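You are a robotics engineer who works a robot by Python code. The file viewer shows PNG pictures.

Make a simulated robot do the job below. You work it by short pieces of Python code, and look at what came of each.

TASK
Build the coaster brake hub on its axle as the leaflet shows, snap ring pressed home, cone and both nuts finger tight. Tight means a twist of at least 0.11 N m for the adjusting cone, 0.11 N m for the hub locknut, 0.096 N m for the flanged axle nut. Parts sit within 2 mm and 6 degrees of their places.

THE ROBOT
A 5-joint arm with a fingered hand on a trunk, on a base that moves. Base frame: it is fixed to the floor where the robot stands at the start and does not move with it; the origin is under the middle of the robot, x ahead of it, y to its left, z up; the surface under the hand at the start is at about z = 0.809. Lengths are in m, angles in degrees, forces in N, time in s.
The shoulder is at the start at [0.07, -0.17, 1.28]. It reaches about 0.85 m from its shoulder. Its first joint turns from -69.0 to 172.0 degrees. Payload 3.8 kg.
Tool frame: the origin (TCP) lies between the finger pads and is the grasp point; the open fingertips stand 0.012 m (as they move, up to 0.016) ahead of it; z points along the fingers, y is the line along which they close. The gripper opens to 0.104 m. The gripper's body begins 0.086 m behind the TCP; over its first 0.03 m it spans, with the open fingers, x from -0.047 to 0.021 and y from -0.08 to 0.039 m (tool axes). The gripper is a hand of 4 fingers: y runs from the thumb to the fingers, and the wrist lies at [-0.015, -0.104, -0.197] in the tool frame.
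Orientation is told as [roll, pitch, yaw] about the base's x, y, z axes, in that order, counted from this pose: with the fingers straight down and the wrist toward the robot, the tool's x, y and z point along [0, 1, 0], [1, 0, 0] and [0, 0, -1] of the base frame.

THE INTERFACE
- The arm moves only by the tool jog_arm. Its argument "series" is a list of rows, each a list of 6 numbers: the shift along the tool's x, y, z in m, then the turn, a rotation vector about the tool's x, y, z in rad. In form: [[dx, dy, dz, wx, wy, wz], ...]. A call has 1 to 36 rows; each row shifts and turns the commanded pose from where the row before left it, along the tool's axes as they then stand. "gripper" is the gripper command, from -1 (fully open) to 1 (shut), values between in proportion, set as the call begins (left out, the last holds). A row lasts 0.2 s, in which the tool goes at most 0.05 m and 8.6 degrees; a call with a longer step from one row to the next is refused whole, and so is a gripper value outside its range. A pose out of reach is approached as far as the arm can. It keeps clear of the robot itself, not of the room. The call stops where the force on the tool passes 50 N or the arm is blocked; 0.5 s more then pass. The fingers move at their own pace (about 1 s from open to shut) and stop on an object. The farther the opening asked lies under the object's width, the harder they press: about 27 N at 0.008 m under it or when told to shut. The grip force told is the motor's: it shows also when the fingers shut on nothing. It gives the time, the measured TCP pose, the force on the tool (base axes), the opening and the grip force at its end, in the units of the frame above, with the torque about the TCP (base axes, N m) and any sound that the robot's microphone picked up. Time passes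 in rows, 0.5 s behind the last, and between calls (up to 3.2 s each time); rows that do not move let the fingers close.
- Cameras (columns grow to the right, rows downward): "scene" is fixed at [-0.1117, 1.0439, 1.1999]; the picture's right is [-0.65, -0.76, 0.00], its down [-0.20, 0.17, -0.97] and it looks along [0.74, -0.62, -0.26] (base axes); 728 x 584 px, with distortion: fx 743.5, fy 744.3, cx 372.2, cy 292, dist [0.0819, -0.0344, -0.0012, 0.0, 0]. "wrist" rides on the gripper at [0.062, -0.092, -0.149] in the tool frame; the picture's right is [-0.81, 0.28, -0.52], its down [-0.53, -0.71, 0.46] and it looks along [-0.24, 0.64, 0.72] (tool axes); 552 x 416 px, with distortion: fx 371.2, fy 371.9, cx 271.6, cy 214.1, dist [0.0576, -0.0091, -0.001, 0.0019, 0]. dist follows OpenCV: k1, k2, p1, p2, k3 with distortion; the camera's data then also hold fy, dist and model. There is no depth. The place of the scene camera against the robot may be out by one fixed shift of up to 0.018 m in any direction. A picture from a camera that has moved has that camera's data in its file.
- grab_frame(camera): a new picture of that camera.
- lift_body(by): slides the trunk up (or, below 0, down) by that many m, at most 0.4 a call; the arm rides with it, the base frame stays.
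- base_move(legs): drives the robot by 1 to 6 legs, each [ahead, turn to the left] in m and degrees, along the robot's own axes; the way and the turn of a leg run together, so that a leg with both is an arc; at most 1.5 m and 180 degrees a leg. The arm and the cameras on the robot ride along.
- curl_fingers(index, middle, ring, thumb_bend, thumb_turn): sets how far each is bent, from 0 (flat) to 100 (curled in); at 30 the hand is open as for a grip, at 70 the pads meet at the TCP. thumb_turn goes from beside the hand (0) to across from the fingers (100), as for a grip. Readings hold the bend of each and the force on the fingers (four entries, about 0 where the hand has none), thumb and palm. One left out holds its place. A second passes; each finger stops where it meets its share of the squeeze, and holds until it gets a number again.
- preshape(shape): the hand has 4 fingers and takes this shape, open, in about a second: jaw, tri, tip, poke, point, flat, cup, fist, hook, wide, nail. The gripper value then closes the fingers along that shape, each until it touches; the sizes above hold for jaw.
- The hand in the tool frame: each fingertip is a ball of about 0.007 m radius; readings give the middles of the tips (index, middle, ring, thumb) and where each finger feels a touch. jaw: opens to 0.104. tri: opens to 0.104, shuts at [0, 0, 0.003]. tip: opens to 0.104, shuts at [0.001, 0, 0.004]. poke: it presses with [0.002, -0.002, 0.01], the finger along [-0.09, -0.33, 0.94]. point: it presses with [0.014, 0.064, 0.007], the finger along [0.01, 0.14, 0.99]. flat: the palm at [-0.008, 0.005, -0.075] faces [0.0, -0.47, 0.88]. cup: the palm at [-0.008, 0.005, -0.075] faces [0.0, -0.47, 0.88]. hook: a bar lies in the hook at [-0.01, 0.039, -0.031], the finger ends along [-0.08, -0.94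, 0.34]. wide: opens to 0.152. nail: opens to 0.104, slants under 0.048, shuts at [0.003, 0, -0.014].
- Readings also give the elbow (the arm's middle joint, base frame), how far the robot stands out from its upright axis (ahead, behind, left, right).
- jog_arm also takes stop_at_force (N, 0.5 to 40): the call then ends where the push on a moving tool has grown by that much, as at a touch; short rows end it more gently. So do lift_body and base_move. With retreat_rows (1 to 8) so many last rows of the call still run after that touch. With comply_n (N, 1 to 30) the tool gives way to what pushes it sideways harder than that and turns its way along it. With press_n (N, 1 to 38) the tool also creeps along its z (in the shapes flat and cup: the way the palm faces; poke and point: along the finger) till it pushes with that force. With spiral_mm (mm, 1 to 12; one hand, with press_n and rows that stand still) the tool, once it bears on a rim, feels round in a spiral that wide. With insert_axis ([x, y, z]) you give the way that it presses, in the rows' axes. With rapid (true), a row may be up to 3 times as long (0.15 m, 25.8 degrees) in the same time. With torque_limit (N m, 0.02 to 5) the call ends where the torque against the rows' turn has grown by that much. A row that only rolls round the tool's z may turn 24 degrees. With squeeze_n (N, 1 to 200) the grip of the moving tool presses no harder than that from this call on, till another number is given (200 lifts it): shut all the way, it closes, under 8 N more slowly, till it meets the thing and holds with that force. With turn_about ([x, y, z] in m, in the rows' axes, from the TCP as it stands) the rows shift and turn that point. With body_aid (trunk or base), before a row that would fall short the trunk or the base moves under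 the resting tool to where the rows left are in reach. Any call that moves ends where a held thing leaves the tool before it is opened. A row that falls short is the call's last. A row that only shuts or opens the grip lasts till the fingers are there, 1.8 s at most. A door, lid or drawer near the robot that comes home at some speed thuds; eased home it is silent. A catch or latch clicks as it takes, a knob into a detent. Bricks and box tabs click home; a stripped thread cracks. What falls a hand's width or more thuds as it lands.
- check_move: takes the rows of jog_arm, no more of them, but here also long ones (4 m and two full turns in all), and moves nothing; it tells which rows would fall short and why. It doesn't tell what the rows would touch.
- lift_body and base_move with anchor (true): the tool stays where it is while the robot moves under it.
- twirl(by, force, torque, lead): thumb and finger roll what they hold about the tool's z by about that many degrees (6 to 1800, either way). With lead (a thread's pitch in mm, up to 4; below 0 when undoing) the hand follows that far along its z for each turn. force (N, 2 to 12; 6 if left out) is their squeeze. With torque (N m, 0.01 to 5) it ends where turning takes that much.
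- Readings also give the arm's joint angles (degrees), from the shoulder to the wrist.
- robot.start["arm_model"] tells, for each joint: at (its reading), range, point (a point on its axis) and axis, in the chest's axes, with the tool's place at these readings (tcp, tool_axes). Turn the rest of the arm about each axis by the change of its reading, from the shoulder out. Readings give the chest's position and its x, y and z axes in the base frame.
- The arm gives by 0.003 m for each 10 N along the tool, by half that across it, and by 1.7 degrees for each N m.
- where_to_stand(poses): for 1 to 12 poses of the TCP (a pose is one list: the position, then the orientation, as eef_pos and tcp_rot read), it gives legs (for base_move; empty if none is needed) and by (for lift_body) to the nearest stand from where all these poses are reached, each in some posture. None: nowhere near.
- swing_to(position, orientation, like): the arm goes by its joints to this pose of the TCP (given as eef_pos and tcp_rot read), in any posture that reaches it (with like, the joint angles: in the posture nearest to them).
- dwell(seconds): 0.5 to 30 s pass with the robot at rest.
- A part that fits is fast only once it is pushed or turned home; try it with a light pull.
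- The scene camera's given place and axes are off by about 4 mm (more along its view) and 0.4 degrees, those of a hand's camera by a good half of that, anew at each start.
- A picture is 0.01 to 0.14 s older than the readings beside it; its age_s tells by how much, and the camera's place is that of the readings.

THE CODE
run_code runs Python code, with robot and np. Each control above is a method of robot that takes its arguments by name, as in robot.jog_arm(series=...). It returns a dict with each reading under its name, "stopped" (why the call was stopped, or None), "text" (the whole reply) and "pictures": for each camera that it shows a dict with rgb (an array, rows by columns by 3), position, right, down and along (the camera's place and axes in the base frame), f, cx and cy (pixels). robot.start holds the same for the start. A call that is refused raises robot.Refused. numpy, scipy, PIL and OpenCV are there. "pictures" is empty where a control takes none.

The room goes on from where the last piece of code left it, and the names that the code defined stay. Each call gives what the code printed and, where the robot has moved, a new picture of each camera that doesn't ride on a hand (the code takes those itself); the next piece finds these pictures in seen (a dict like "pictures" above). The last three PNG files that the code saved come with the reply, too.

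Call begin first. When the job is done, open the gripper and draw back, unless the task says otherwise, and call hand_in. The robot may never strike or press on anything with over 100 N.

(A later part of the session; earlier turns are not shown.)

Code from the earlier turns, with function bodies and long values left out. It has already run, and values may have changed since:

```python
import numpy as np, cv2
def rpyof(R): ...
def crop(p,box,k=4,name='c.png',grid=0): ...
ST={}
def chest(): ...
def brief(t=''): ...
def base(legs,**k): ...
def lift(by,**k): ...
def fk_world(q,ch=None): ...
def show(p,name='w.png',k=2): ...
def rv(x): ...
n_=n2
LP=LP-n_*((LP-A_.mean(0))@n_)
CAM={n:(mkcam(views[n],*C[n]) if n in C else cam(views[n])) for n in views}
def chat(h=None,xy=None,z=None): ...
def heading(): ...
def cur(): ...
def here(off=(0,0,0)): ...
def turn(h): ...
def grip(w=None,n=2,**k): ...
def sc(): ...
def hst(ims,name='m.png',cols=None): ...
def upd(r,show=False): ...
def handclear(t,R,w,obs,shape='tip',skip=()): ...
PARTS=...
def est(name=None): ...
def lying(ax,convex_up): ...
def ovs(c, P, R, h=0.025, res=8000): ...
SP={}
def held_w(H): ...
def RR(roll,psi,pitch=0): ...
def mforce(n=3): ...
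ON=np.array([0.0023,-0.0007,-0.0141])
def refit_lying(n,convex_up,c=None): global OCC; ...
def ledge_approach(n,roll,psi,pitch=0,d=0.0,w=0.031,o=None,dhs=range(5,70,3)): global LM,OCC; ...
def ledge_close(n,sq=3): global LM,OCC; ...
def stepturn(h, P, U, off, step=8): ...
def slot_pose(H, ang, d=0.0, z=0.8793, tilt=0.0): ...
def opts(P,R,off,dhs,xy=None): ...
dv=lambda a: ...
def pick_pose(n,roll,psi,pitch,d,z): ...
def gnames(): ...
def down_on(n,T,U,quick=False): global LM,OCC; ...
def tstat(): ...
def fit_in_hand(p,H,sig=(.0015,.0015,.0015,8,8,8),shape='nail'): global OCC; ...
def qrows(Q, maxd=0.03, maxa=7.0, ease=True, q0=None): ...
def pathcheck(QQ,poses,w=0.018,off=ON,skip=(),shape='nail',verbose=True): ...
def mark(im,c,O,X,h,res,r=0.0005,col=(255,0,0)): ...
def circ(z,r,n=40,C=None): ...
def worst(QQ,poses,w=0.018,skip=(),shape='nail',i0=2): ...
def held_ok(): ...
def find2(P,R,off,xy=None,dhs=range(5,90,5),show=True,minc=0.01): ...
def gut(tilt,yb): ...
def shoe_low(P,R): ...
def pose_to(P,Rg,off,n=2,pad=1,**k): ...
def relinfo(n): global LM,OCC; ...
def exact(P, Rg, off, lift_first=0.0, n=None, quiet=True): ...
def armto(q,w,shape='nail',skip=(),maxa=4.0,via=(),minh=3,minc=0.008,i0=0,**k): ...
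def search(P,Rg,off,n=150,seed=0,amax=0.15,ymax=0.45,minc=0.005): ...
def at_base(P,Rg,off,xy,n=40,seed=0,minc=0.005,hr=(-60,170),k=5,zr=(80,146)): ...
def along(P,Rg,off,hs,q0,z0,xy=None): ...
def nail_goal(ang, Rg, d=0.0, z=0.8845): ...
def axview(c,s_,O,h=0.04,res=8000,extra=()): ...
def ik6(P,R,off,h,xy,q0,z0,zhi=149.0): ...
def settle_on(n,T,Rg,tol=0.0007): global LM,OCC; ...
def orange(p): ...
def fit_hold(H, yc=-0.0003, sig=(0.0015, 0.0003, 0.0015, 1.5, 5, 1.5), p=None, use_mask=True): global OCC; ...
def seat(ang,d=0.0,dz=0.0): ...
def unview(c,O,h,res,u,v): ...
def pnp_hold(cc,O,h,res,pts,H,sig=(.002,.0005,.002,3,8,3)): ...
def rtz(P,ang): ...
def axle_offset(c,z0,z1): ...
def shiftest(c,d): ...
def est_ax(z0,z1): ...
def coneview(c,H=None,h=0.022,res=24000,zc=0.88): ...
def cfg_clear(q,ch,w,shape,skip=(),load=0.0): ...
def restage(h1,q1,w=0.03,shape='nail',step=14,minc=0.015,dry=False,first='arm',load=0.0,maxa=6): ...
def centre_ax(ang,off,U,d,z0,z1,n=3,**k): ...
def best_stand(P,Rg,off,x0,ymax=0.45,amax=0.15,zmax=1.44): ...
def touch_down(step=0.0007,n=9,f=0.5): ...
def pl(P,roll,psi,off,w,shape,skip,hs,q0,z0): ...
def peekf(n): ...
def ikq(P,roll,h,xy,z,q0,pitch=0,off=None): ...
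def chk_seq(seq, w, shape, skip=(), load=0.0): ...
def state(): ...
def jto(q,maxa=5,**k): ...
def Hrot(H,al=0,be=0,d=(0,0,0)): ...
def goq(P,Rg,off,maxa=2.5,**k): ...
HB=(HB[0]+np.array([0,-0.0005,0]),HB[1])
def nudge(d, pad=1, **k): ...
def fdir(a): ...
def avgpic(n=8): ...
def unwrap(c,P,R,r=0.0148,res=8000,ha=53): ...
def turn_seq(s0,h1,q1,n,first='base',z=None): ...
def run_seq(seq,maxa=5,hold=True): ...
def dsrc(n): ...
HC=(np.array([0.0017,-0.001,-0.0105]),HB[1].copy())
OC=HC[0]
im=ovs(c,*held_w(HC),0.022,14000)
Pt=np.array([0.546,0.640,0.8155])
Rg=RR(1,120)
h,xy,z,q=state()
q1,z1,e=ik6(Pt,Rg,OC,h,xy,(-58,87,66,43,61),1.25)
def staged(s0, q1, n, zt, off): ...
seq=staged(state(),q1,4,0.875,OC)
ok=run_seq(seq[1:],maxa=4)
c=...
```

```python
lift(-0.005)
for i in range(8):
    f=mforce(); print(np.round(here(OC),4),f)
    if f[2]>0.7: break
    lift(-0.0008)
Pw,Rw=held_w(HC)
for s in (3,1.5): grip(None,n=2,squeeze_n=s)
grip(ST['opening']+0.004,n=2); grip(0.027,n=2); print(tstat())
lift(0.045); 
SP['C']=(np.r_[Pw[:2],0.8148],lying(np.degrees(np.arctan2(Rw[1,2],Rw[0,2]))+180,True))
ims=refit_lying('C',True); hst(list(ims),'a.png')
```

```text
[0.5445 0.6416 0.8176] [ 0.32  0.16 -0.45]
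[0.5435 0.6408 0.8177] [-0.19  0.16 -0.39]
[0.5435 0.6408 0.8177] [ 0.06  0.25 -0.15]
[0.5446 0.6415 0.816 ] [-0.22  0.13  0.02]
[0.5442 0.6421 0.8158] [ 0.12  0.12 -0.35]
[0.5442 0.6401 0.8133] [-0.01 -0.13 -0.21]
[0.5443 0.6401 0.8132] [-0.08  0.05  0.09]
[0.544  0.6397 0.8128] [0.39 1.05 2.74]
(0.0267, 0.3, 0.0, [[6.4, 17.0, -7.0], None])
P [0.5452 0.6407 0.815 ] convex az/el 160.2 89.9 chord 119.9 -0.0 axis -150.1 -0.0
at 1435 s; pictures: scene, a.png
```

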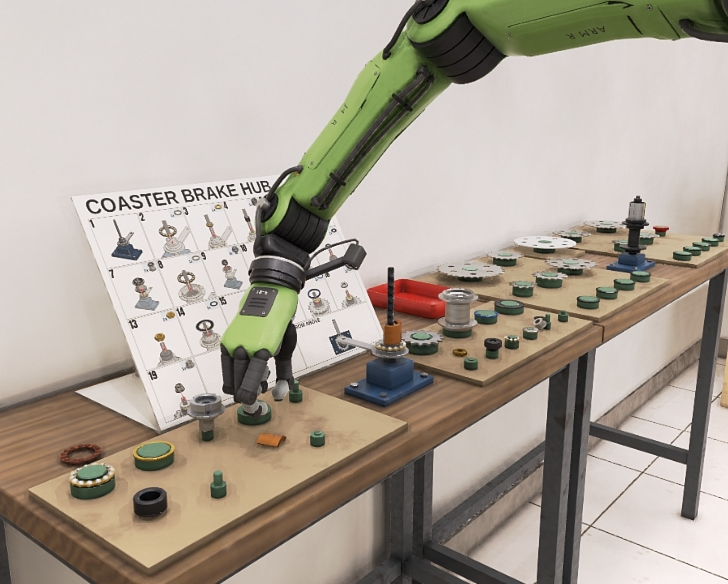

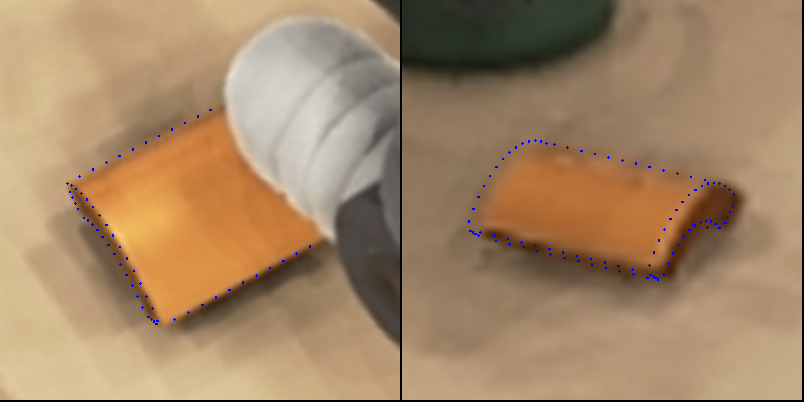

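```python
dsrc('clear'); print(LP,n_)
CAMT=np.array([0.062,-0.092,-0.149])
for roll in (-70,-75,-80,-85):
  for psi in (-50.2,):
    Rg=RR(roll,psi); t=seat(39.8)-Rg@OC
    cp=t+Rg@CAMT; wp=t+Rg@np.array([-0.015,-0.104,-0.197])
    print(roll,psi,'cam',np.round(cp,3),'leaf d',round((cp-LP)@n_,3),'wrist',np.round(wp,3),round((wp-LP)@n_,3),handclear(t,Rg,0.016,PARTS,'nail',('axle','shoes','C')))
    for xy in [(0.074,0.45),(0.1,0.42),(0.05,0.45)]:
        along(seat(39.8),Rg,OC,range(72,90,2),(16,39,11,-106,61),1.40,xy=xy)
```

```text
clear : ch ? ; chest () fk_all q () =>pts; A c <code> R W p <code> =>Tl; W pts 1 [] () W pts 2 [] () 0.055 W pts 2 [] () W pts 3 [] () 0.055 W pts 3 [] () Tl (-0.015, -0.05, -0.128) () 0.038 Tl (0.062, -0.092, -0.149) () Tl (0.03, -0.08, -0.155) () 0.022 ('upper', 'fore', 'wrist', 'cam') =>caps; =>out; caps items () =>n; =>('a', 'b'); =>r; segd ('a', 'b') np r_ AX None 2 0.85 [] AX () r - 0.005 - ('out', 'n') -axle + OBST items () =>k; =>('u', 'v'); =>rr; segd ('a', 'b') np array u () np array v () () r - rr - ('out', 'n') - + k + ; ('a', 'b') a - np linspace 0 1 8 () None None None [] * + =>('P', 'P'); None None 0 [] 0.9854 * P None None 1 [] 0.1702 * + =>aa; np min np hypot np maximum 0.54 aa - 0 () np maximum P None None 2 [] 0.84 - 0 () () () r - ('out', 'n') -table + np min P LP - n_ @ () r - ('out', 'n') -leaf + ; min ('out', 'out') get ('key',) () =>k; float round ('out', 'k') [] 3 () () k ret
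[0.7947 0.7287 1.0433] [-0.8537 -0.1478  0.4994]
-70 -50.2 cam [0.659 0.593 0.872] leaf d 0.05 wrist [0.666 0.614 0.961] 0.085 [(6.5, 'thumb0', 'cone'), (7.0, 'index0', 'cone'), (11.9, 'index1', 'cone')]
  h 76 z 1.404 [  13.   37.   27. -113.   65.] sens -9.1 (0.01, 'cam-table')
  h 78 z 1.412 [  15.   37.   18. -107.   65.] sens -4.8 (0.01, 'cam-table')
  h 80 z 1.414 [  18.   38.   10. -102.   65.] sens -3.3 (0.01, 'cam-table')
  h 78 z 1.422 [  15.   34.   22. -111.   68.] sens -7.7 (0.01, 'cam-table')
  h 80 z 1.427 [  18.   35.   13. -106.   68.] sens -4.2 (0.01, 'cam-table')
  h 82 z 1.427 [  21.   36.    5. -101.   68.] sens None (0.01, 'cam-table')
  h 78 z 1.387 [  15.   40.   20. -109.   62.] sens -4.7 (0.01, 'cam-table')
  h 80 z 1.391 [  17.   41.   12. -104.   62.] sens -3.3 (0.01, 'cam-table')
  h 82 z 1.39 [  20.   42.    5. -100.   61.] sens -2.6 (0.01, 'cam-table')
-75 -50.2 cam [0.658 0.592 0.859] leaf d 0.044 wrist [0.671 0.618 0.946] 0.073 [(6.1, 'thumb0', 'cone'), (6.7, 'index0', 'cone'), (11.4, 'index1', 'cone')]
  h 80 z 1.392 [  15.   39.   16. -110.   61.] sens -4.2 (-0.003, 'cam-table')
  h 82 z 1.393 [  17.   40.    8. -105.   61.] sens -3.0 (-0.003, 'cam-table')
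  h 80 z 1.405 [  15.   36.   20. -113.   64.] sens -5.8 (-0.003, 'cam-table')
  h 82 z 1.408 [  18.   36.   11. -108.   64.] sens -3.7 (-0.003, 'cam-table')
  h 84 z 1.407 [  20.   37.    4. -104.   64.] sens None (-0.003, 'cam-table')
  h 80 z 1.367 [  14.   42.   19. -112.   58.] sens -4.1 (-0.003, 'cam-table')
  h 82 z 1.37 [  16.   43.   11. -107.   58.] sens -3.1 (-0.003, 'cam-table')
  h 84 z 1.368 [  18.   44.    4. -103.   57.] sens None (-0.003, 'cam-table')
-80 -50.2 cam [0.656 0.59  0.846] leaf d 0.04 wrist [0.675 0.621 0.93 ] 0.062 [(5.7, 'thumb0', 'cone'), (6.3, 'index0', 'cone'), (10.9, 'index1', 'cone')]
  h 82 z 1.373 [  14.   40.   15. -112.   57.] sens -3.8 (-0.016, 'cam-table')
  h 84 z 1.373 [  16.   41.    7. -108.   56.] sens -2.9 (-0.016, 'cam-table')
  h 84 z 1.388 [  17.   38.   10. -111.   60.] sens -3.4 (-0.016, 'cam-table')
  h 84 z 1.349 [  15.   44.   10. -110.   53.] sens -2.9 (-0.016, 'cam-table')
  h 86 z 1.347 [  17.   45.    4. -106.   53.] sens None (-0.016, 'cam-table')
-85 -50.2 cam [0.654 0.588 0.833] leaf d 0.036 wrist [0.677 0.624 0.914] 0.051 [(5.3, 'thumb0', 'cone'), (5.9, 'index0', 'cone'), (10.4, 'index1', 'cone')]
  h 86 z 1.354 [  14.   42.    7. -110.   52.] sens -2.8 (-0.022, 'cam-table')
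  h 86 z 1.329 [  13.   45.   10. -113.   49.] sens -2.8 (-0.022, 'cam-table')
  h 88 z 1.327 [  15.   46.    4. -109.   49.] sens None (-0.022, 'cam-table')
at 1435 s; pictures: none, as the robot has not moved
```

```python
P,R=SP['C']
for r0 in (3,5,7,9):
    Rg=RR(r0,-60); t=np.r_[P[:2],0.8165]-Rg@ON
    print(r0,handclear(t,Rg,0.027,PARTS,'nail',('C',))); along(np.r_[P[:2],0.8165],Rg,ON,(80,83,86),(-5,24,66,-90,137),1.45,xy=(0.074,0.45))
h,xy,z,q=state()
qT=np.array([-5,30,125,-95,110.])
xyT=np.array([0.074,0.45]); dd=xyT-xy; hT=np.degrees(np.arctan2(dd[1],dd[0])); print(hT,np.linalg.norm(dd))
seq=[(h,xy,z,q),(h,xy,1.478,q),(h,xy,1.478,qT),(hT,xy,1.478,qT),(hT,xyT,1.478,qT),(83,xyT,1.478,qT)]
for s in seq: p_,R_=fk_world(s[3],chat(*s[:3])); print(np.round(p_,3),np.round(rpyof(R_)))
print(chk_seq(seq[1:],0.03,'nail'))
```

```text
3 [(5.6, 'ring1', 'pegw'), (6.0, 'ring2', 'pegw'), (12.6, 'ring0', 'pegw')]
  h 80 z 1.387 [  -7.   26.   85. -104.  138.] sens 2.1 (0.051, 'wrist-table')
  h 83 z 1.437 [ -7.  25.  73. -94. 141.] sens 2.1 (0.051, 'wrist-table')
  h 86 z 1.48 [ -4.  24.  60. -84. 143.] sens 2.1 (0.051, 'wrist-table')
5 [(4.6, 'ring1', 'pegw'), (5.1, 'ring2', 'pegw'), (11.8, 'ring0', 'pegw')]
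  h 80 z 1.37 [  -9.   27.   90. -107.  140.] sens 2.4 (0.05, 'wrist-table')
  h 83 z 1.42 [ -9.  26.  79. -97. 142.] sens 2.2 (0.05, 'wrist-table')
  h 86 z 1.463 [ -7.  25.  67. -88. 145.] sens 2.1 (0.05, 'wrist-table')
7 [(3.6, 'ring1', 'pegw'), (4.3, 'ring2', 'pegw'), (11.1, 'ring0', 'pegw')]
  h 80 z 1.352 [ -11.   28.   95. -109.  141.] sens 2.6 (0.049, 'wrist-table')
  h 83 z 1.402 [ -11.   27.   84. -100.  144.] sens 2.3 (0.049, 'wrist-table')
  h 86 z 1.445 [-10.  26.  73. -91. 147.] sens 2.2 (0.049, 'wrist-table')
9 [(2.7, 'ring1', 'pegw'), (3.5, 'ring2', 'pegw'), (10.4, 'ring0', 'pegw')]
  h 80 z 1.334 [ -12.   30.   99. -111.  143.] sens 3.0 (0.048, 'wrist-table')
  h 83 z 1.383 [ -13.   28.   90. -102.  146.] sens 2.6 (0.048, 'wrist-table')
  h 86 z 1.427 [-13.  27.  79. -94. 149.] sens 2.3 (0.048, 'wrist-table')
30.433785686442814 0.1372047375275358
[0.545 0.643 0.847] [  1.  -0. 120.]
[0.545 0.643 1.039] [  1.  -0. 120.]
[0.306 0.819 1.101] [31. 11.  1.]
[0.514 0.32  1.101] [ 31.  11. -57.]
[0.632 0.39  1.101] [ 31.  11. -57.]
[0.461 0.856 1.101] [31. 11. -4.]
((0.1326, (132.6, 'ring2', 'axle'), (0.201, 'wrist-axle'), [0.635, 0.469, 1.101]), np.float64(0.994))
at 1435 s; pictures: none, as the robot has not moved
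```

```python
qM=(q+qT)/2
qP=np.array([-11,27,84,-100,144.])
seq=[(h,xy,z,q),(h,xy,1.478,q),(75,xy,1.478,q),(75,xy,1.478,qM),(58,xy,1.478,qM),(58,xy,1.478,qT),(hT,xy,1.478,qT)]
seqb=[(hT,xy,1.478,qT),(hT,xyT,1.478,qT),(70,xyT,1.478,qT),(70,xyT,1.478,(qT+qP)/2),(83,xyT,1.478,(qT+qP)/2),(83,xyT,1.478,qP)]
for s in seq+seqb: p_,R_=fk_world(s[3],chat(*s[:3])); print(np.round(p_,3),np.round(rpyof(R_)))
print(chk_seq(seq[1:],0.03,'nail')); print(chk_seq(seqb,0.03,'nail'))
```

```text
[0.545 0.643 0.847] [  1.  -0. 120.]
[0.545 0.643 1.039] [  1.  -0. 120.]
[0.589 0.504 1.039] [  1.  -0. 107.]
[0.54  0.63  0.999] [ 10. -12.  41.]
[0.587 0.448 0.999] [ 10. -12.  24.]
[0.478 0.585 1.101] [ 31.  11. -29.]
[0.514 0.32  1.101] [ 31.  11. -57.]
[0.514 0.32  1.101] [ 31.  11. -57.]
[0.632 0.39  1.101] [ 31.  11. -57.]
[0.543 0.759 1.101] [ 31.  11. -17.]
[0.575 0.666 0.972] [ 15.  12. -47.]
[0.514 0.773 0.972] [ 15.  12. -34.]
[0.544 0.636 0.877] [  6.  -1. -60.]
((0.0402, (40.2, 'thumb0', 'axle'), (0.112, 'wrist-axle'), [0.587, 0.448, 0.999]), np.float64(0.994))
((0.0532, (53.2, 'thumb0', 'driver'), (0.124, 'wrist-table'), [0.544, 0.636, 0.877]), np.float64(0.877))
at 1435 s; pictures: none, as the robot has not moved
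```

```python
seq=[(h,xy,z,q),(h,xy,1.478,q),(75,xy,1.478,q),(75,xy,1.478,qT),(hT,xy,1.478,qT)]
print(chk_seq(seq[1:],0.03,'nail'))
ok=run_seq(seq[1:],maxa=7,hold=False); brief()
if ok:
    dd=xyT-chest()[0][:2]; hT=np.degrees(np.arctan2(dd[1],dd[0])); print(hT,heading())
    turn(hT); base([[float(np.linalg.norm(dd)),0]]); brief()
    if not ST['stopped']:
        ok=run_seq([(a,b,chest()[0][2],d) for a,b,c_,d in seqb[2:]],maxa=7,hold=False); brief()
c=est(); show(c,'w.png',2)
```

```text
((0.077, (77.0, 'thumb1', 'axle'), (0.137, 'wrist-axle'), [0.587, 0.526, 1.018]), np.float64(0.994))
 t 1445.9 p [0.5146, 0.3223, 1.1019] rpy [31.0, 11.5, -56.7] F [-0.3, 0.0, 0.8] T [-0.02, 0.03, 0.0] op 0.0271 g 0.1 q [-4.9, 29.9, 124.8, -95.0, 110.1] base [-0.043, 0.3813, 30.6] cz 1.4791
30.440457372564403 30.704341315779267
 t 1447.7 p [0.6354, 0.3956, 1.101] rpy [30.9, 11.6, -56.6] F [0.5, 0.4, 0.3] T [-0.05, 0.0, 0.0] op 0.0271 g 0.0 q [-4.9, 29.9, 124.8, -95.0, 110.1] base [0.0743, 0.4523, 30.9] cz 1.4793
 t 1456.3 p [0.5468, 0.6383, 0.8779] rpy [6.4, -0.6, -60.4] F [0.8, -0.5, -0.3] T [0.02, 0.02, -0.02] op 0.0271 g 0.1 q [-10.6, 27.1, 83.4, -99.9, 143.9] base [0.0751, 0.4507, 82.7] cz 1.4799
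at 1456 s; pictures: scene, w.png
```

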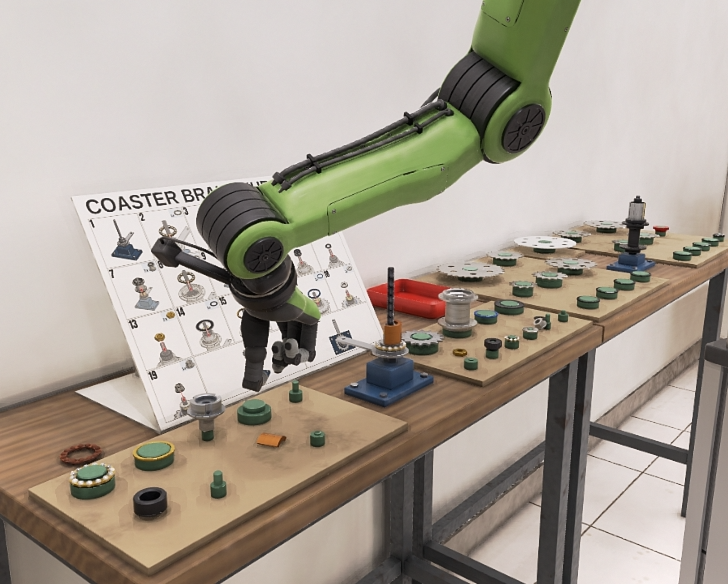

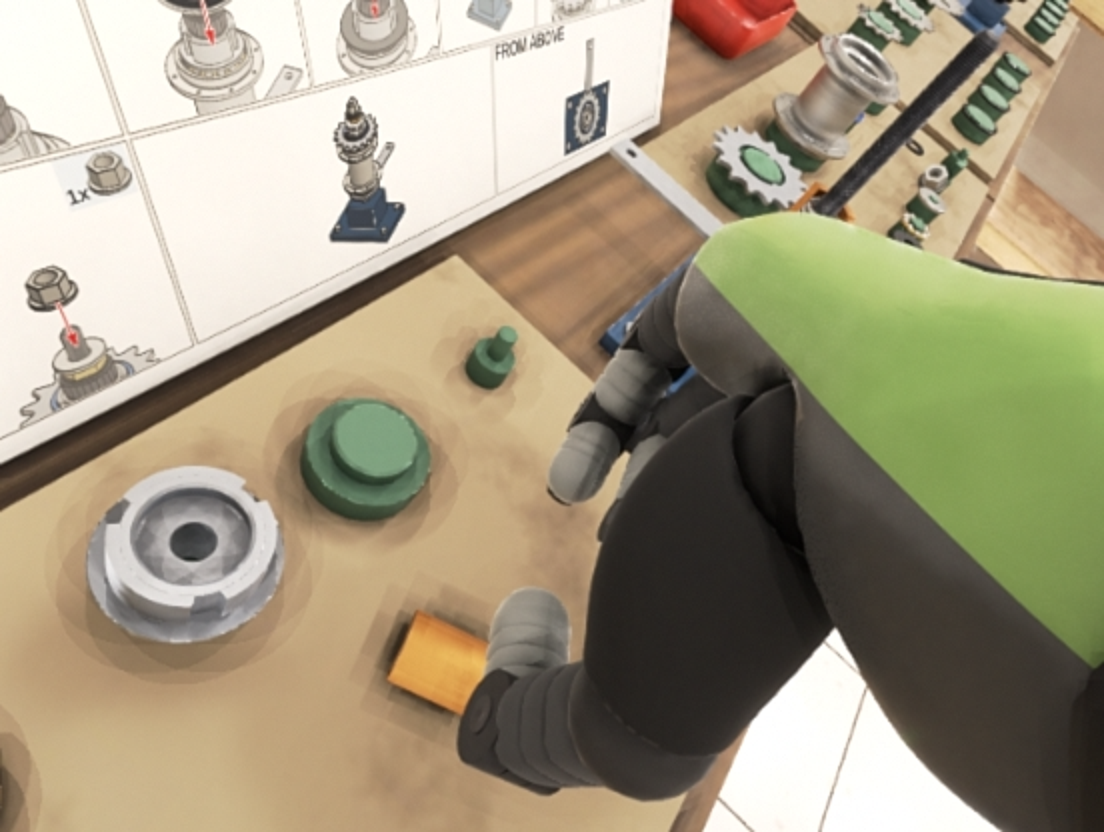

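```python
CAM['drv1']=c
lift(-0.025)
ims=refit_lying('C',True); hst(list(ims),'a.png')
P,R=SP['C']; chord=(np.degrees(np.arctan2(R[1,2],R[0,2]))+90+180)%360-180; print(P,chord)
Rg=RR(6,chord); T=np.r_[P[:2],0.8195]
assert abs(chord+60)<5
est(); exact(np.r_[T[:2],0.845],Rg,ON); brief()
H=settle_on('C',T,Rg)
c=est(); show(c,'w.png',2)
```

```text
P [0.5443 0.6397 0.815 ] convex az/el -54.7 89.5 chord 120.2 0.5 axis -149.8 0.0
[0.5443 0.6397 0.815 ] -59.78177520480412
 t 1458.5 p [0.5451, 0.6396, 0.8301] rpy [6.1, 0.1, -59.7] F [-0.1, 0.7, 0.0] T [-0.03, 0.01, 0.01] op 0.0271 g 0.1 q [-10.5, 26.7, 82.1, -98.0, 143.4] base [0.0751, 0.4507, 82.7] cz 1.4388
[0.1, 0.1, 0.1, 0.0, 0.0, 0.0]
[0.5445 0.6397 0.8199] [  6.1   0.1 -59.7] in hand [ 1.6 -0.7 -9.3] chord [ 0.002 -1.    -0.007] tips [[5.0, -22.0, -0.1], [5.8, 20.0, 0.4]]
at 1466 s; pictures: scene, a.png, w.png
```

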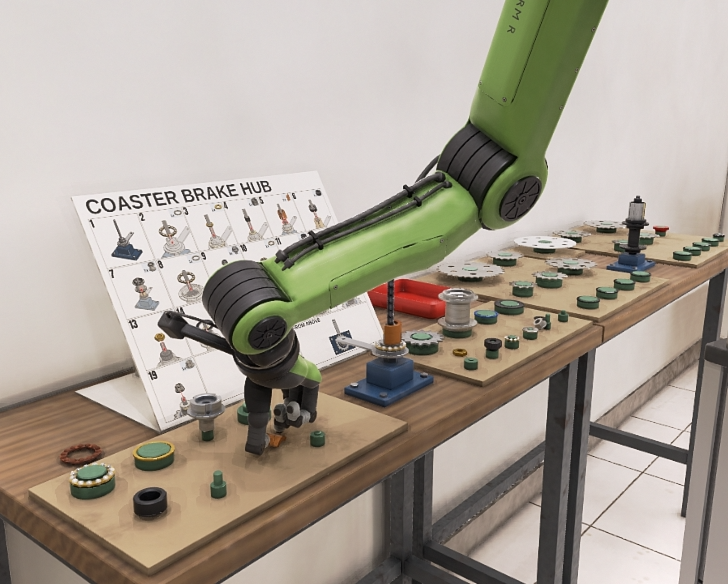

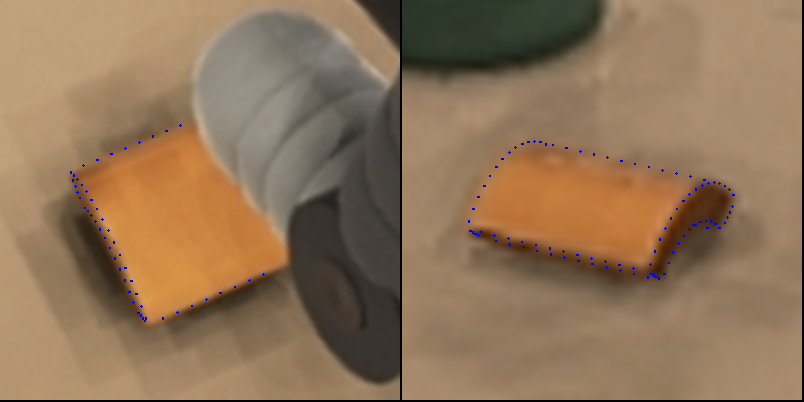

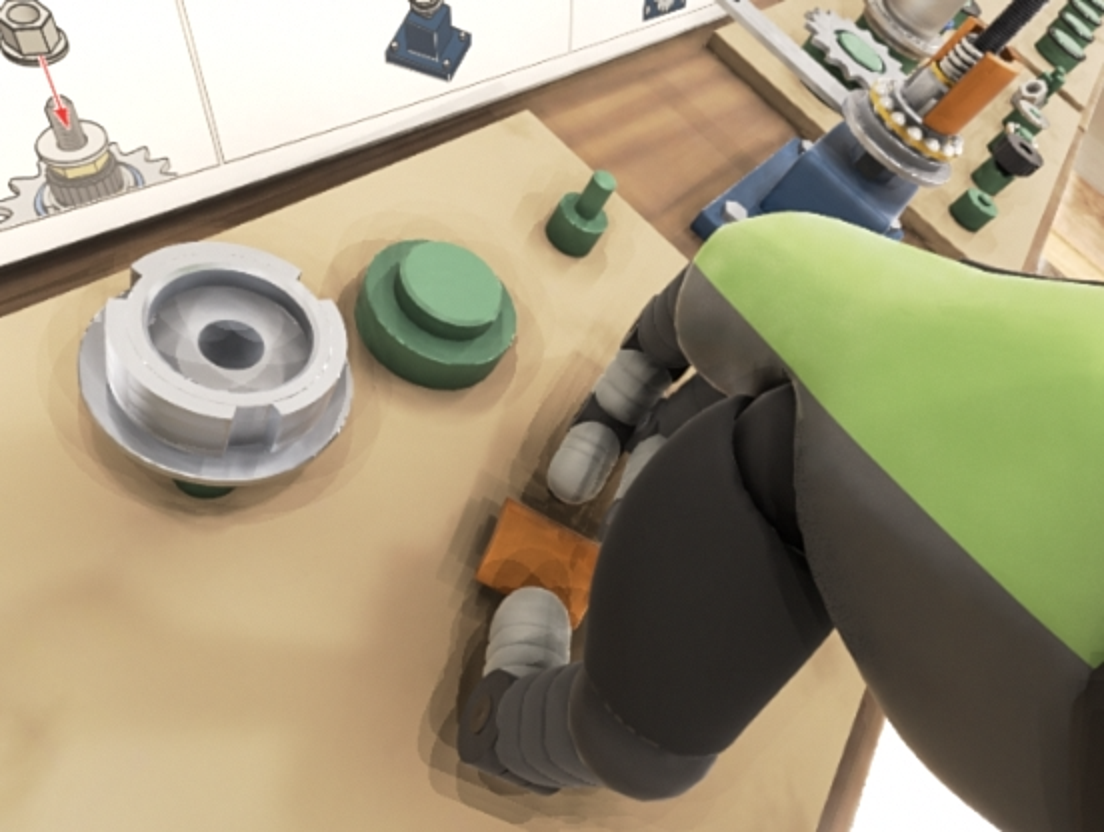

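```python
CAM['drv2']=c
touch_down(); lift(0.0012); H=relinfo('C')
grip(None,n=6,squeeze_n=5); print(tstat(), mforce())
lift(0.003); print(tstat()); lift(0.004); print(tstat())
upd(robot.dwell(seconds=3)); print(tstat())
c=est(); ims=[]
for al in (0,-3,-6):
    Hx=(np.array([0.0014,-0.001,-0.0105]),rv(np.radians([0,al,0]))@np.array([[0,0,-1.],[0,-1,0],[-1,0,0]])); print(al,np.round(Hx[1][:,2],3),np.round(rpyof(slot_pose(Hx,39.8)[1]),1))
    ims.append(ovs(c,*held_w(Hx),0.02,15000))
hst(ims,'a.png')
```

```text
touch 5 [1.3, 0.1, 0.1, 0.0, 0.1, 0.0] [[0.0028, 0.0181, -0.0078], None, None, None] [0.546  0.6406 0.8162]
[0.544  0.6399 0.8177] [  6.1   0.  -59.7] in hand [  2.1  -0.4 -11.4] chord [ 0.002 -1.    -0.009] tips [[2.8, -21.7, 0.2], [3.6, 20.3, 0.8]]
(0.0166, 5.8, 6.1, [[1.1, 9.9, -8.4], [5.0, -12.3, -9.3]]) [-0.01  0.36  0.71]
(0.0167, 6.3, 5.5, [[0.8, 10.1, -9.0], [5.4, -11.7, -9.4]])
(0.0167, 6.3, 5.5, [[0.7, 10.1, -9.2], [5.4, -12.2, -8.7]])
(0.0167, 6.3, 5.5, [[1.1, 9.5, -9.1], [5.5, -11.8, -9.6]])
0 [-1.  0.  0.] [-90.    0.  -50.2]
-3 [-0.999  0.    -0.052] [-87.    0.  -50.2]
-6 [-0.995  0.    -0.105] [-84.    0.  -50.2]
at 1476 s; pictures: scene, a.png
```

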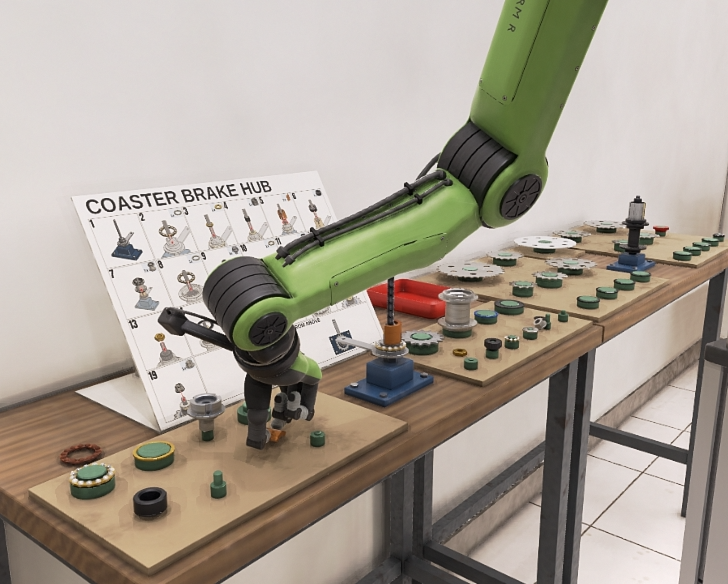

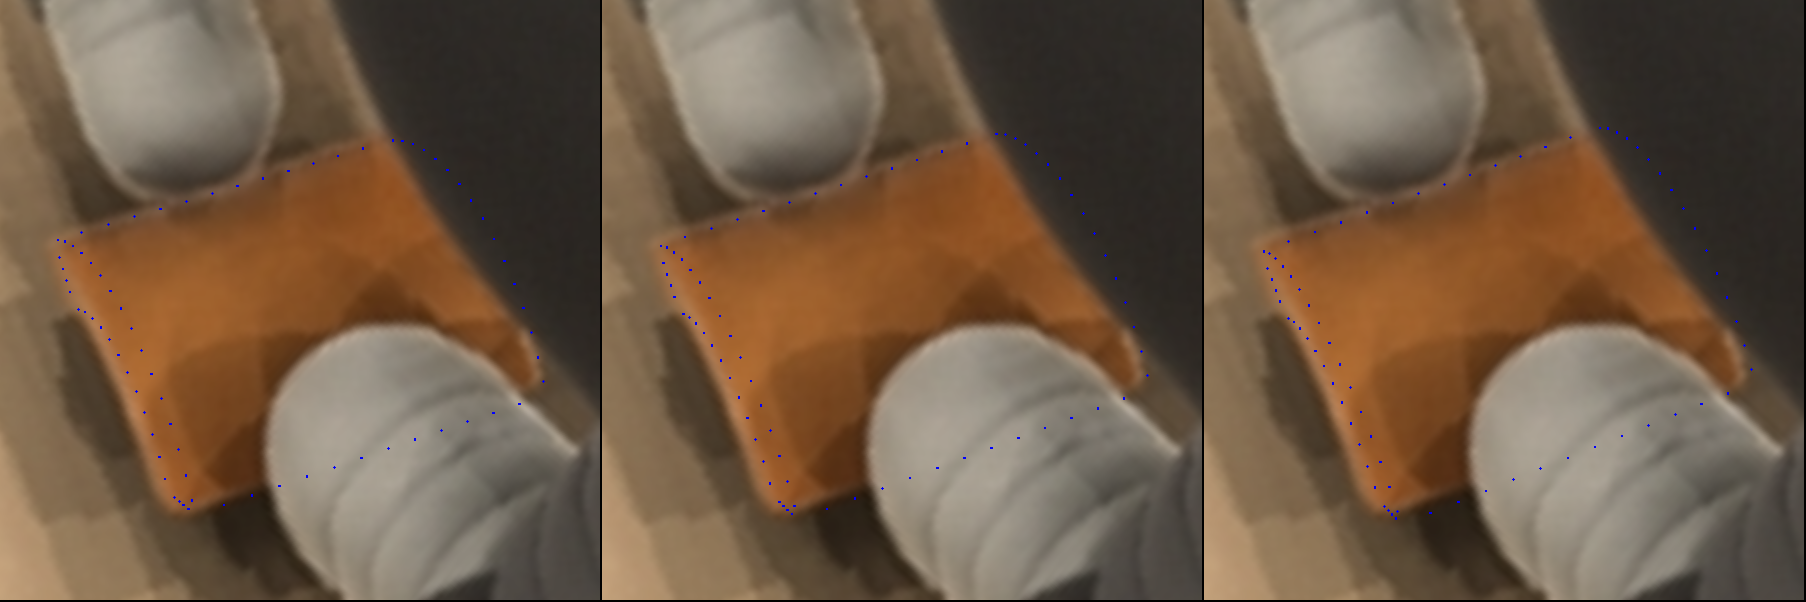

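```python
HC=(np.array([0.002,-0.001,-0.0105]),rv(np.radians([0,-3,0]))@np.array([[0,0,-1.],[0,-1,0],[-1,0,0]])); OC=HC[0]
h,xy,z,q=state(); print(h,xy,z)
for roll in (-80,-82,-84):
    print(roll)
    for d,dz in ((0.012,0.03),(0.003,0.012),(0,0),(0.02,0.0)):
        along(seat(39.8,d,dz),RR(roll,-50.2),OC,(h,84,85),(16,39,11,-106,61),1.40,xy=xy)
```

```text
82.92330812126892 [0.0745 0.4516] 1.4134
-80
  h 82.92330812126892 z 1.393 [  14.   42.   14. -112.   56.] sens -3.5 (0.013, 'fore-leaf')
  h 84 z 1.394 [  16.   42.   10. -110.   55.] sens -3.0 (0.013, 'fore-leaf')
  h 85 z 1.393 [  17.   43.    6. -108.   55.] sens -2.7 (0.013, 'fore-leaf')
  h 82.92330812126892 z 1.384 [  15.   41.   12. -110.   56.] sens -3.3 (-0.004, 'cam-table')
  h 84 z 1.384 [  16.   41.    8. -108.   56.] sens -2.9 (-0.004, 'cam-table')
  h 85 z 1.383 [  17.   42.    4. -106.   56.] sens None (-0.004, 'cam-table')
  h 82.92330812126892 z 1.375 [  15.   41.   11. -110.   57.] sens -3.3 (-0.016, 'cam-table')
  h 84 z 1.374 [  16.   41.    7. -107.   56.] sens -2.8 (-0.016, 'cam-table')
  h 85 z 1.373 [  17.   41.    4. -105.   56.] sens None (-0.016, 'cam-table')
  h 84 z 1.356 [  15.   43.   12. -112.   55.] sens -3.1 (-0.016, 'cam-table')
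  h 85 z 1.356 [  16.   43.    8. -109.   54.] sens -2.8 (-0.016, 'cam-table')
-82
  h 84 z 1.386 [  14.   42.   12. -113.   54.] sens -3.3 (0.009, 'fore-leaf')
  h 85 z 1.386 [  15.   43.    9. -110.   54.] sens -2.9 (0.009, 'fore-leaf')
  h 82.92330812126892 z 1.376 [  13.   41.   14. -113.   55.] sens -3.6 (-0.009, 'cam-table')
  h 84 z 1.376 [  14.   41.   10. -111.   55.] sens -3.1 (-0.009, 'cam-table')
  h 85 z 1.376 [  15.   42.    7. -109.   54.] sens -2.8 (-0.009, 'cam-table')
  h 82.92330812126892 z 1.367 [  13.   41.   14. -113.   55.] sens -3.6 (-0.021, 'cam-table')
  h 84 z 1.367 [  14.   41.   10. -110.   55.] sens -3.1 (-0.021, 'cam-table')
  h 85 z 1.366 [  15.   42.    6. -108.   55.] sens -2.7 (-0.021, 'cam-table')
  h 85 z 1.348 [  15.   43.   11. -112.   53.] sens -3.0 (-0.021, 'cam-table')
-84
  h 85 z 1.378 [  14.   43.   11. -113.   52.] sens -3.1 (0.004, 'cam-table')
  h 85 z 1.368 [  14.   42.    9. -111.   53.] sens -3.0 (-0.014, 'cam-table')
  h 84 z 1.359 [  13.   41.   12. -113.   53.] sens -3.4 (-0.022, 'cam-table')
  h 85 z 1.359 [  14.   42.    9. -111.   53.] sens -2.9 (-0.022, 'cam-table')
at 1476 s; pictures: none, as the robot has not moved
```

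```python
lift(0.05); turn(84.3); print(tstat()); h,xy,z,q=state(); print(h,xy,z)
seq=[(h,xy,z,q)]
for P_,roll,psi in [((0.545,0.62,0.92),-10,-58),((0.555,0.58,0.94),-35,-54),((0.57,0.54,0.94),-58,-52),((0.59,0.49,0.93),-74,-51),((0.606,0.458,0.92),-79,-50.2),(seat(39.8,0.012,0.03),-81,-50.2)]:
    q1,z1,e=ik6(np.array(P_),RR(roll,psi),OC,h,xy,q,min(z,1.47)); print(np.round(q1),round(z1,3),round(e,4))
    z1=min(z1,1.485)
    if z1>z: seq+=[(h,xy,z1,q),(h,xy,z1,q1)]
    else: seq+=[(h,xy,z,q1),(h,xy,z1,q1)]
    q,z=q1,z1
for a,b in zip(seq[:-1],seq[1:]): print(np.round(fk_world(b[3],chat(*b[:3]))[0],3),chk_seq([a,b],0.016,'nail'))
```

```text
(0.0164, 6.9, 5.9, [[0.4, 10.7, -8.3], [5.2, -12.5, -8.9]])
84.45075160654423 [0.0739 0.4515] 1.465
[  -9.   28.   81. -111.  131.] 1.49 0.1943
[  17.   31.   31. -113.   96.] 1.49 0.341
[  27.   34.    4. -101.   78.] 1.49 0.0662
[  22.   39.    7. -109.   63.] 1.435 0.0
[  17.   41.   11. -112.   57.] 1.403 0.0
[  15.   42.   10. -110.   54.] 1.389 0.0
[0.538 0.653 0.88 ] ((0.044, (44.0, 'thumb0', 'driver'), (0.108, 'wrist-table'), [0.538, 0.653, 0.86]), np.float64(0.86))
[0.542 0.618 0.903] ((0.0531, (53.1, 'index0', 'driver'), (0.128, 'wrist-table'), [0.538, 0.653, 0.88]), np.float64(0.88))
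[0.557 0.579 0.919] ((0.0574, (57.4, 'thumb1', 'driver'), (0.106, 'wrist-driver'), [0.565, 0.602, 0.897]), np.float64(0.896))
[0.557 0.579 0.919] ((0.0736, (73.6, 'thumb2', 'driver'), (0.08, 'cam-driver'), [0.557, 0.579, 0.919]), np.float64(0.919))
[0.564 0.534 0.93 ] ((0.061, (88.1, 'ring2', 'axle'), (0.061, 'cam-driver'), [0.564, 0.534, 0.93]), np.float64(0.919))
[0.564 0.534 0.93 ] ((0.061, (88.1, 'ring2', 'axle'), (0.061, 'cam-driver'), [0.564, 0.534, 0.93]), np.float64(0.93))
[0.582 0.483 0.979] ((0.0441, (44.1, 'index1', 'axle'), (0.069, 'fore-leaf'), [0.582, 0.483, 0.979]), np.float64(0.93))
[0.582 0.483 0.929] ((0.043, (43.0, 'index1', 'axle'), (0.06, 'fore-leaf'), [0.582, 0.483, 0.962]), np.float64(0.929))
[0.598 0.45  0.952] ((0.0263, (26.3, 'index0', 'axle'), (0.036, 'fore-leaf'), [0.598, 0.45, 0.952]), np.float64(0.929))
[0.598 0.45  0.92 ] ((0.02, (26.3, 'index0', 'axle'), (0.02, 'fore-leaf'), [0.598, 0.45, 0.92]), np.float64(0.92))
[0.603 0.427 0.926] ((0.018, (18.1, 'thumb0', 'axle'), (0.018, 'fore-leaf'), [0.603, 0.427, 0.926]), np.float64(0.92))
[0.603 0.427 0.912] ((0.011, (15.8, 'thumb0', 'shoes'), (0.011, 'fore-leaf'), [0.603, 0.427, 0.912]), np.float64(0.912))
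at 1478 s; pictures: scene
```

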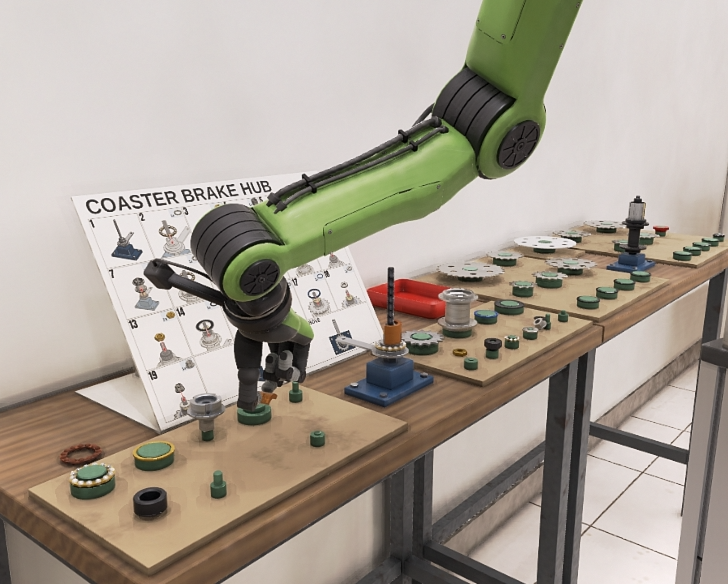

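```python
s0=state(); h,xy,z,q=s0
qa=np.array([0,29,66,-107,120.]); qb=np.array([22,38,10,-108,66.])
seqC=[s0,(h,xy,1.485,q),(h,xy,1.485,qa),(h,xy,1.485,qb),(h,xy,1.44,qb)]+seq[-5:]
for s_ in np.linspace(0,1,5): 
    p_,R_=fk_world(qa+(qb-qa)*s_,chat(h,xy,1.485)); print(np.round(p_,3),np.round(rpyof(R_)))
for a,b in zip(seqC[:-1],seqC[1:]): print(np.round(fk_world(b[3],chat(*b[:3]))[0],3),chk_seq([a,b],0.016,'nail'))
```

```text
[0.567 0.63  0.889] [-15. -10. -50.]
[0.589 0.597 0.895] [-29. -12. -47.]
[0.6   0.563 0.911] [-43. -10. -45.]
[0.599 0.529 0.935] [-57.  -6. -46.]
[0.585 0.5   0.967] [-70.  -0. -49.]
[0.538 0.653 0.88 ] ((0.044, (44.0, 'thumb0', 'driver'), (0.108, 'wrist-table'), [0.538, 0.653, 0.86]), np.float64(0.86))
[0.567 0.63  0.889] ((0.0437, (43.7, 'thumb0', 'driver'), (0.117, 'wrist-driver'), [0.557, 0.64, 0.882]), np.float64(0.88))
[0.585 0.5   0.967] ((0.044, (44.0, 'thumb1', 'driver'), (0.103, 'wrist-driver'), [0.578, 0.616, 0.891]), np.float64(0.889))
[0.585 0.5   0.922] ((0.04, (58.4, 'index1', 'shoes'), (0.04, 'cam-driver'), [0.585, 0.5, 0.922]), np.float64(0.922))
[0.582 0.483 0.929] ((0.04, (58.4, 'index1', 'shoes'), (0.04, 'cam-driver'), [0.585, 0.5, 0.922]), np.float64(0.922))
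[0.598 0.45  0.952] ((0.0263, (26.3, 'index0', 'axle'), (0.036, 'fore-leaf'), [0.598, 0.45, 0.952]), np.float64(0.929))
[0.598 0.45  0.92 ] ((0.02, (26.3, 'index0', 'axle'), (0.02, 'fore-leaf'), [0.598, 0.45, 0.92]), np.float64(0.92))
[0.603 0.427 0.926] ((0.018, (18.1, 'thumb0', 'axle'), (0.018, 'fore-leaf'), [0.603, 0.427, 0.926]), np.float64(0.92))
[0.603 0.427 0.912] ((0.011, (15.8, 'thumb0', 'shoes'), (0.011, 'fore-leaf'), [0.603, 0.427, 0.912]), np.float64(0.912))
at 1478 s; pictures: none, as the robot has not moved
```

```python
ok=run_seq(seqC[1:-2],maxa=4); print(ok,tstat()); brief()
c=est(); print(c['n'],here(OC)); show(c,'w.png',2)
s_=sc(); crop(s_,(230,230,450,450),4,'c.png')
```

```text
True (0.0166, 7.4, 7.1, [[0.3, 11.0, -9.0], [4.3, -11.3, -8.9]])
 t 1490.0 p [0.5988, 0.448, 0.9208] rpy [-79.4, -0.1, -50.5] F [-0.4, -0.4, -0.5] T [-0.01, 0.03, 0.04] op 0.0166 g 4.7 q [16.9, 41.5, 11.0, -112.1, 56.7] base [0.074, 0.4506, 84.3] cz 1.4028
0 [0.6068 0.4555 0.9213]
at 1490 s; pictures: scene, w.png, c.png
```

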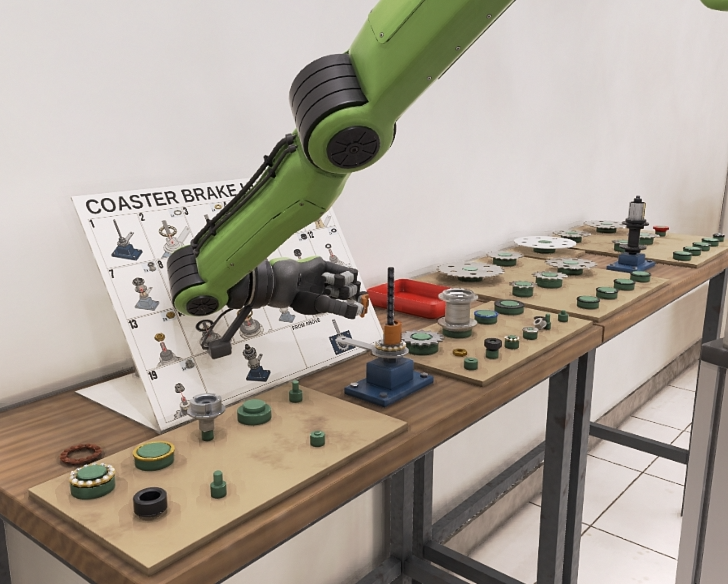

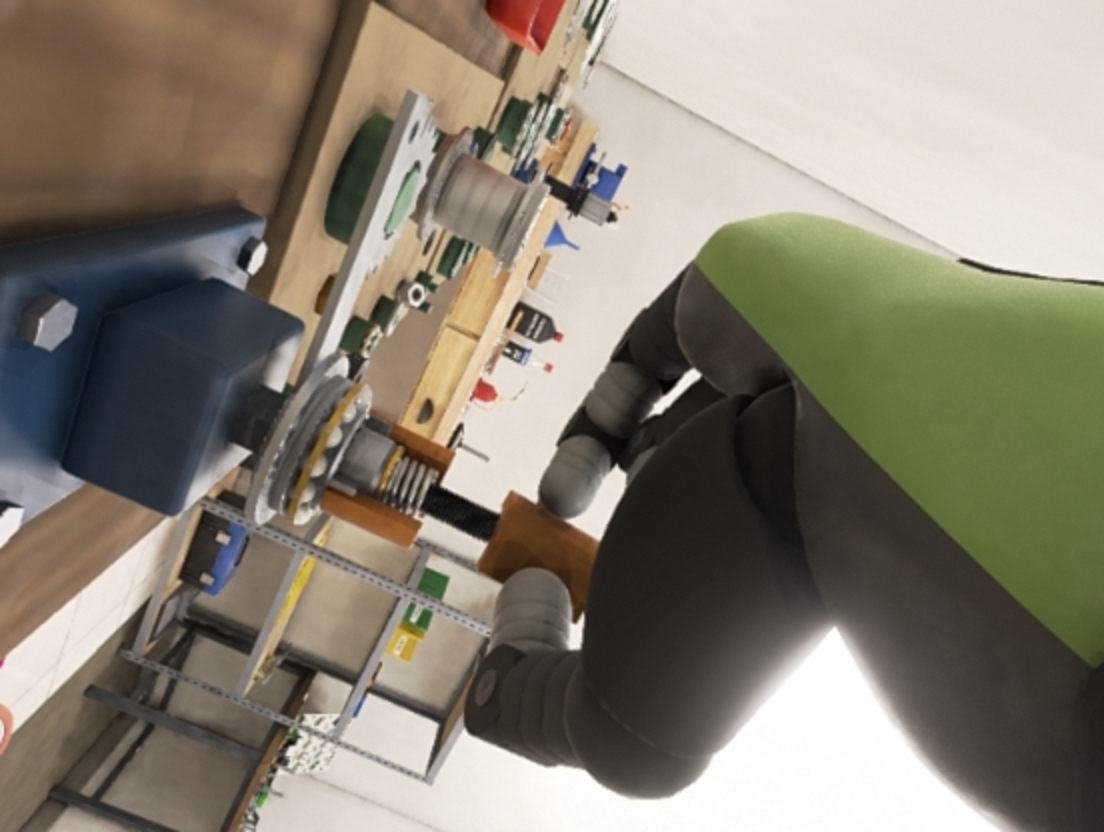

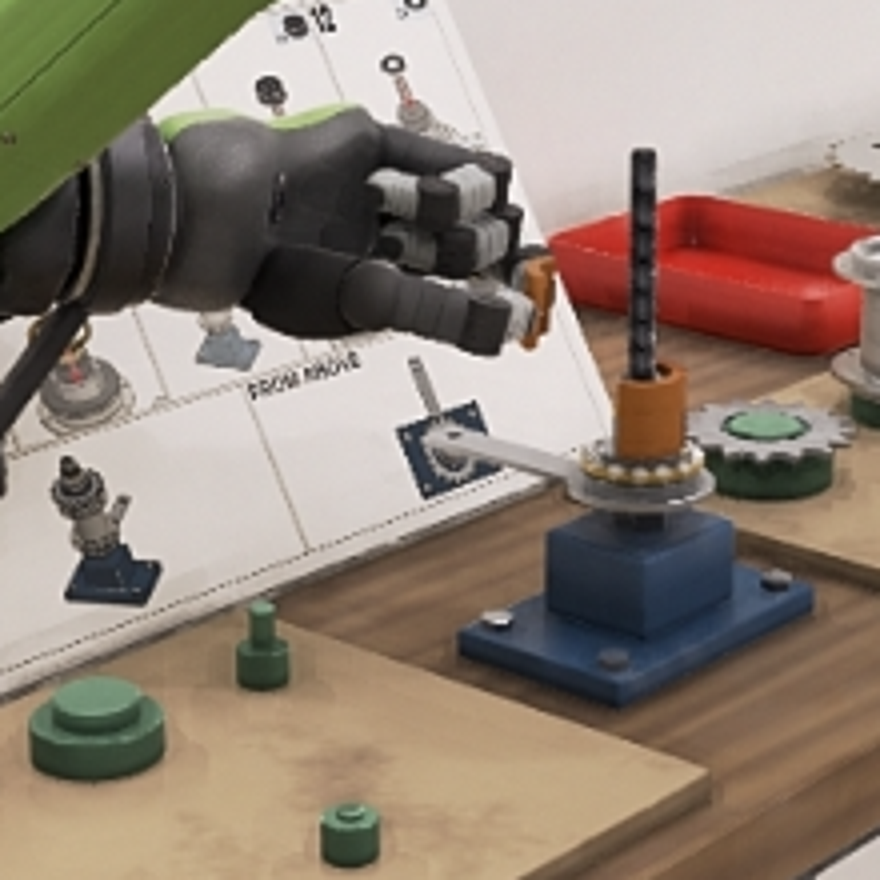

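```python
Rg=RR(-82,-50.2)
goq(seat(39.8,0.012,0.03),RR(-81,-50.2),OC); print(rtz(here(OC),39.8),fdir(39.8))
goq(seat(39.8,0.005,0.014),Rg,OC); print(rtz(here(OC),39.8),fdir(39.8)); brief(); print(tstat())
def both(H,h=0.028,res=16000,zc=0.88):
    c=est(); s_=sc()
    hst([coneview(c,H,h=h,res=res,zc=zc),coneview(dict(s_,tcp=c['tcp'],R=c['R']),H,h=h,res=res,zc=zc)],'a.png'); return c
c=both(HC); print(rtz(here(OC),39.8))
```

```text
[12.5 -1.6 30.9] [-0.04  0.33  0.02]
[ 4.2  1.8 10. ] [-0.33  0.07  0.07]
 t 1494.8 p [0.596, 0.4229, 0.8918] rpy [-81.5, 0.1, -49.8] F [-0.1, -0.1, -0.9] T [0.02, 0.0, -0.02] op 0.0166 g 4.5 q [14.8, 41.4, 9.0, -109.4, 54.8] base [0.074, 0.4506, 84.3] cz 1.3788
(0.0166, 7.4, 7.1, [[1.6, 10.9, -9.4], [4.0, -12.4, -8.9]])
[ 4.1  0.9 10.6]
at 1495 s; pictures: scene, a.png
```

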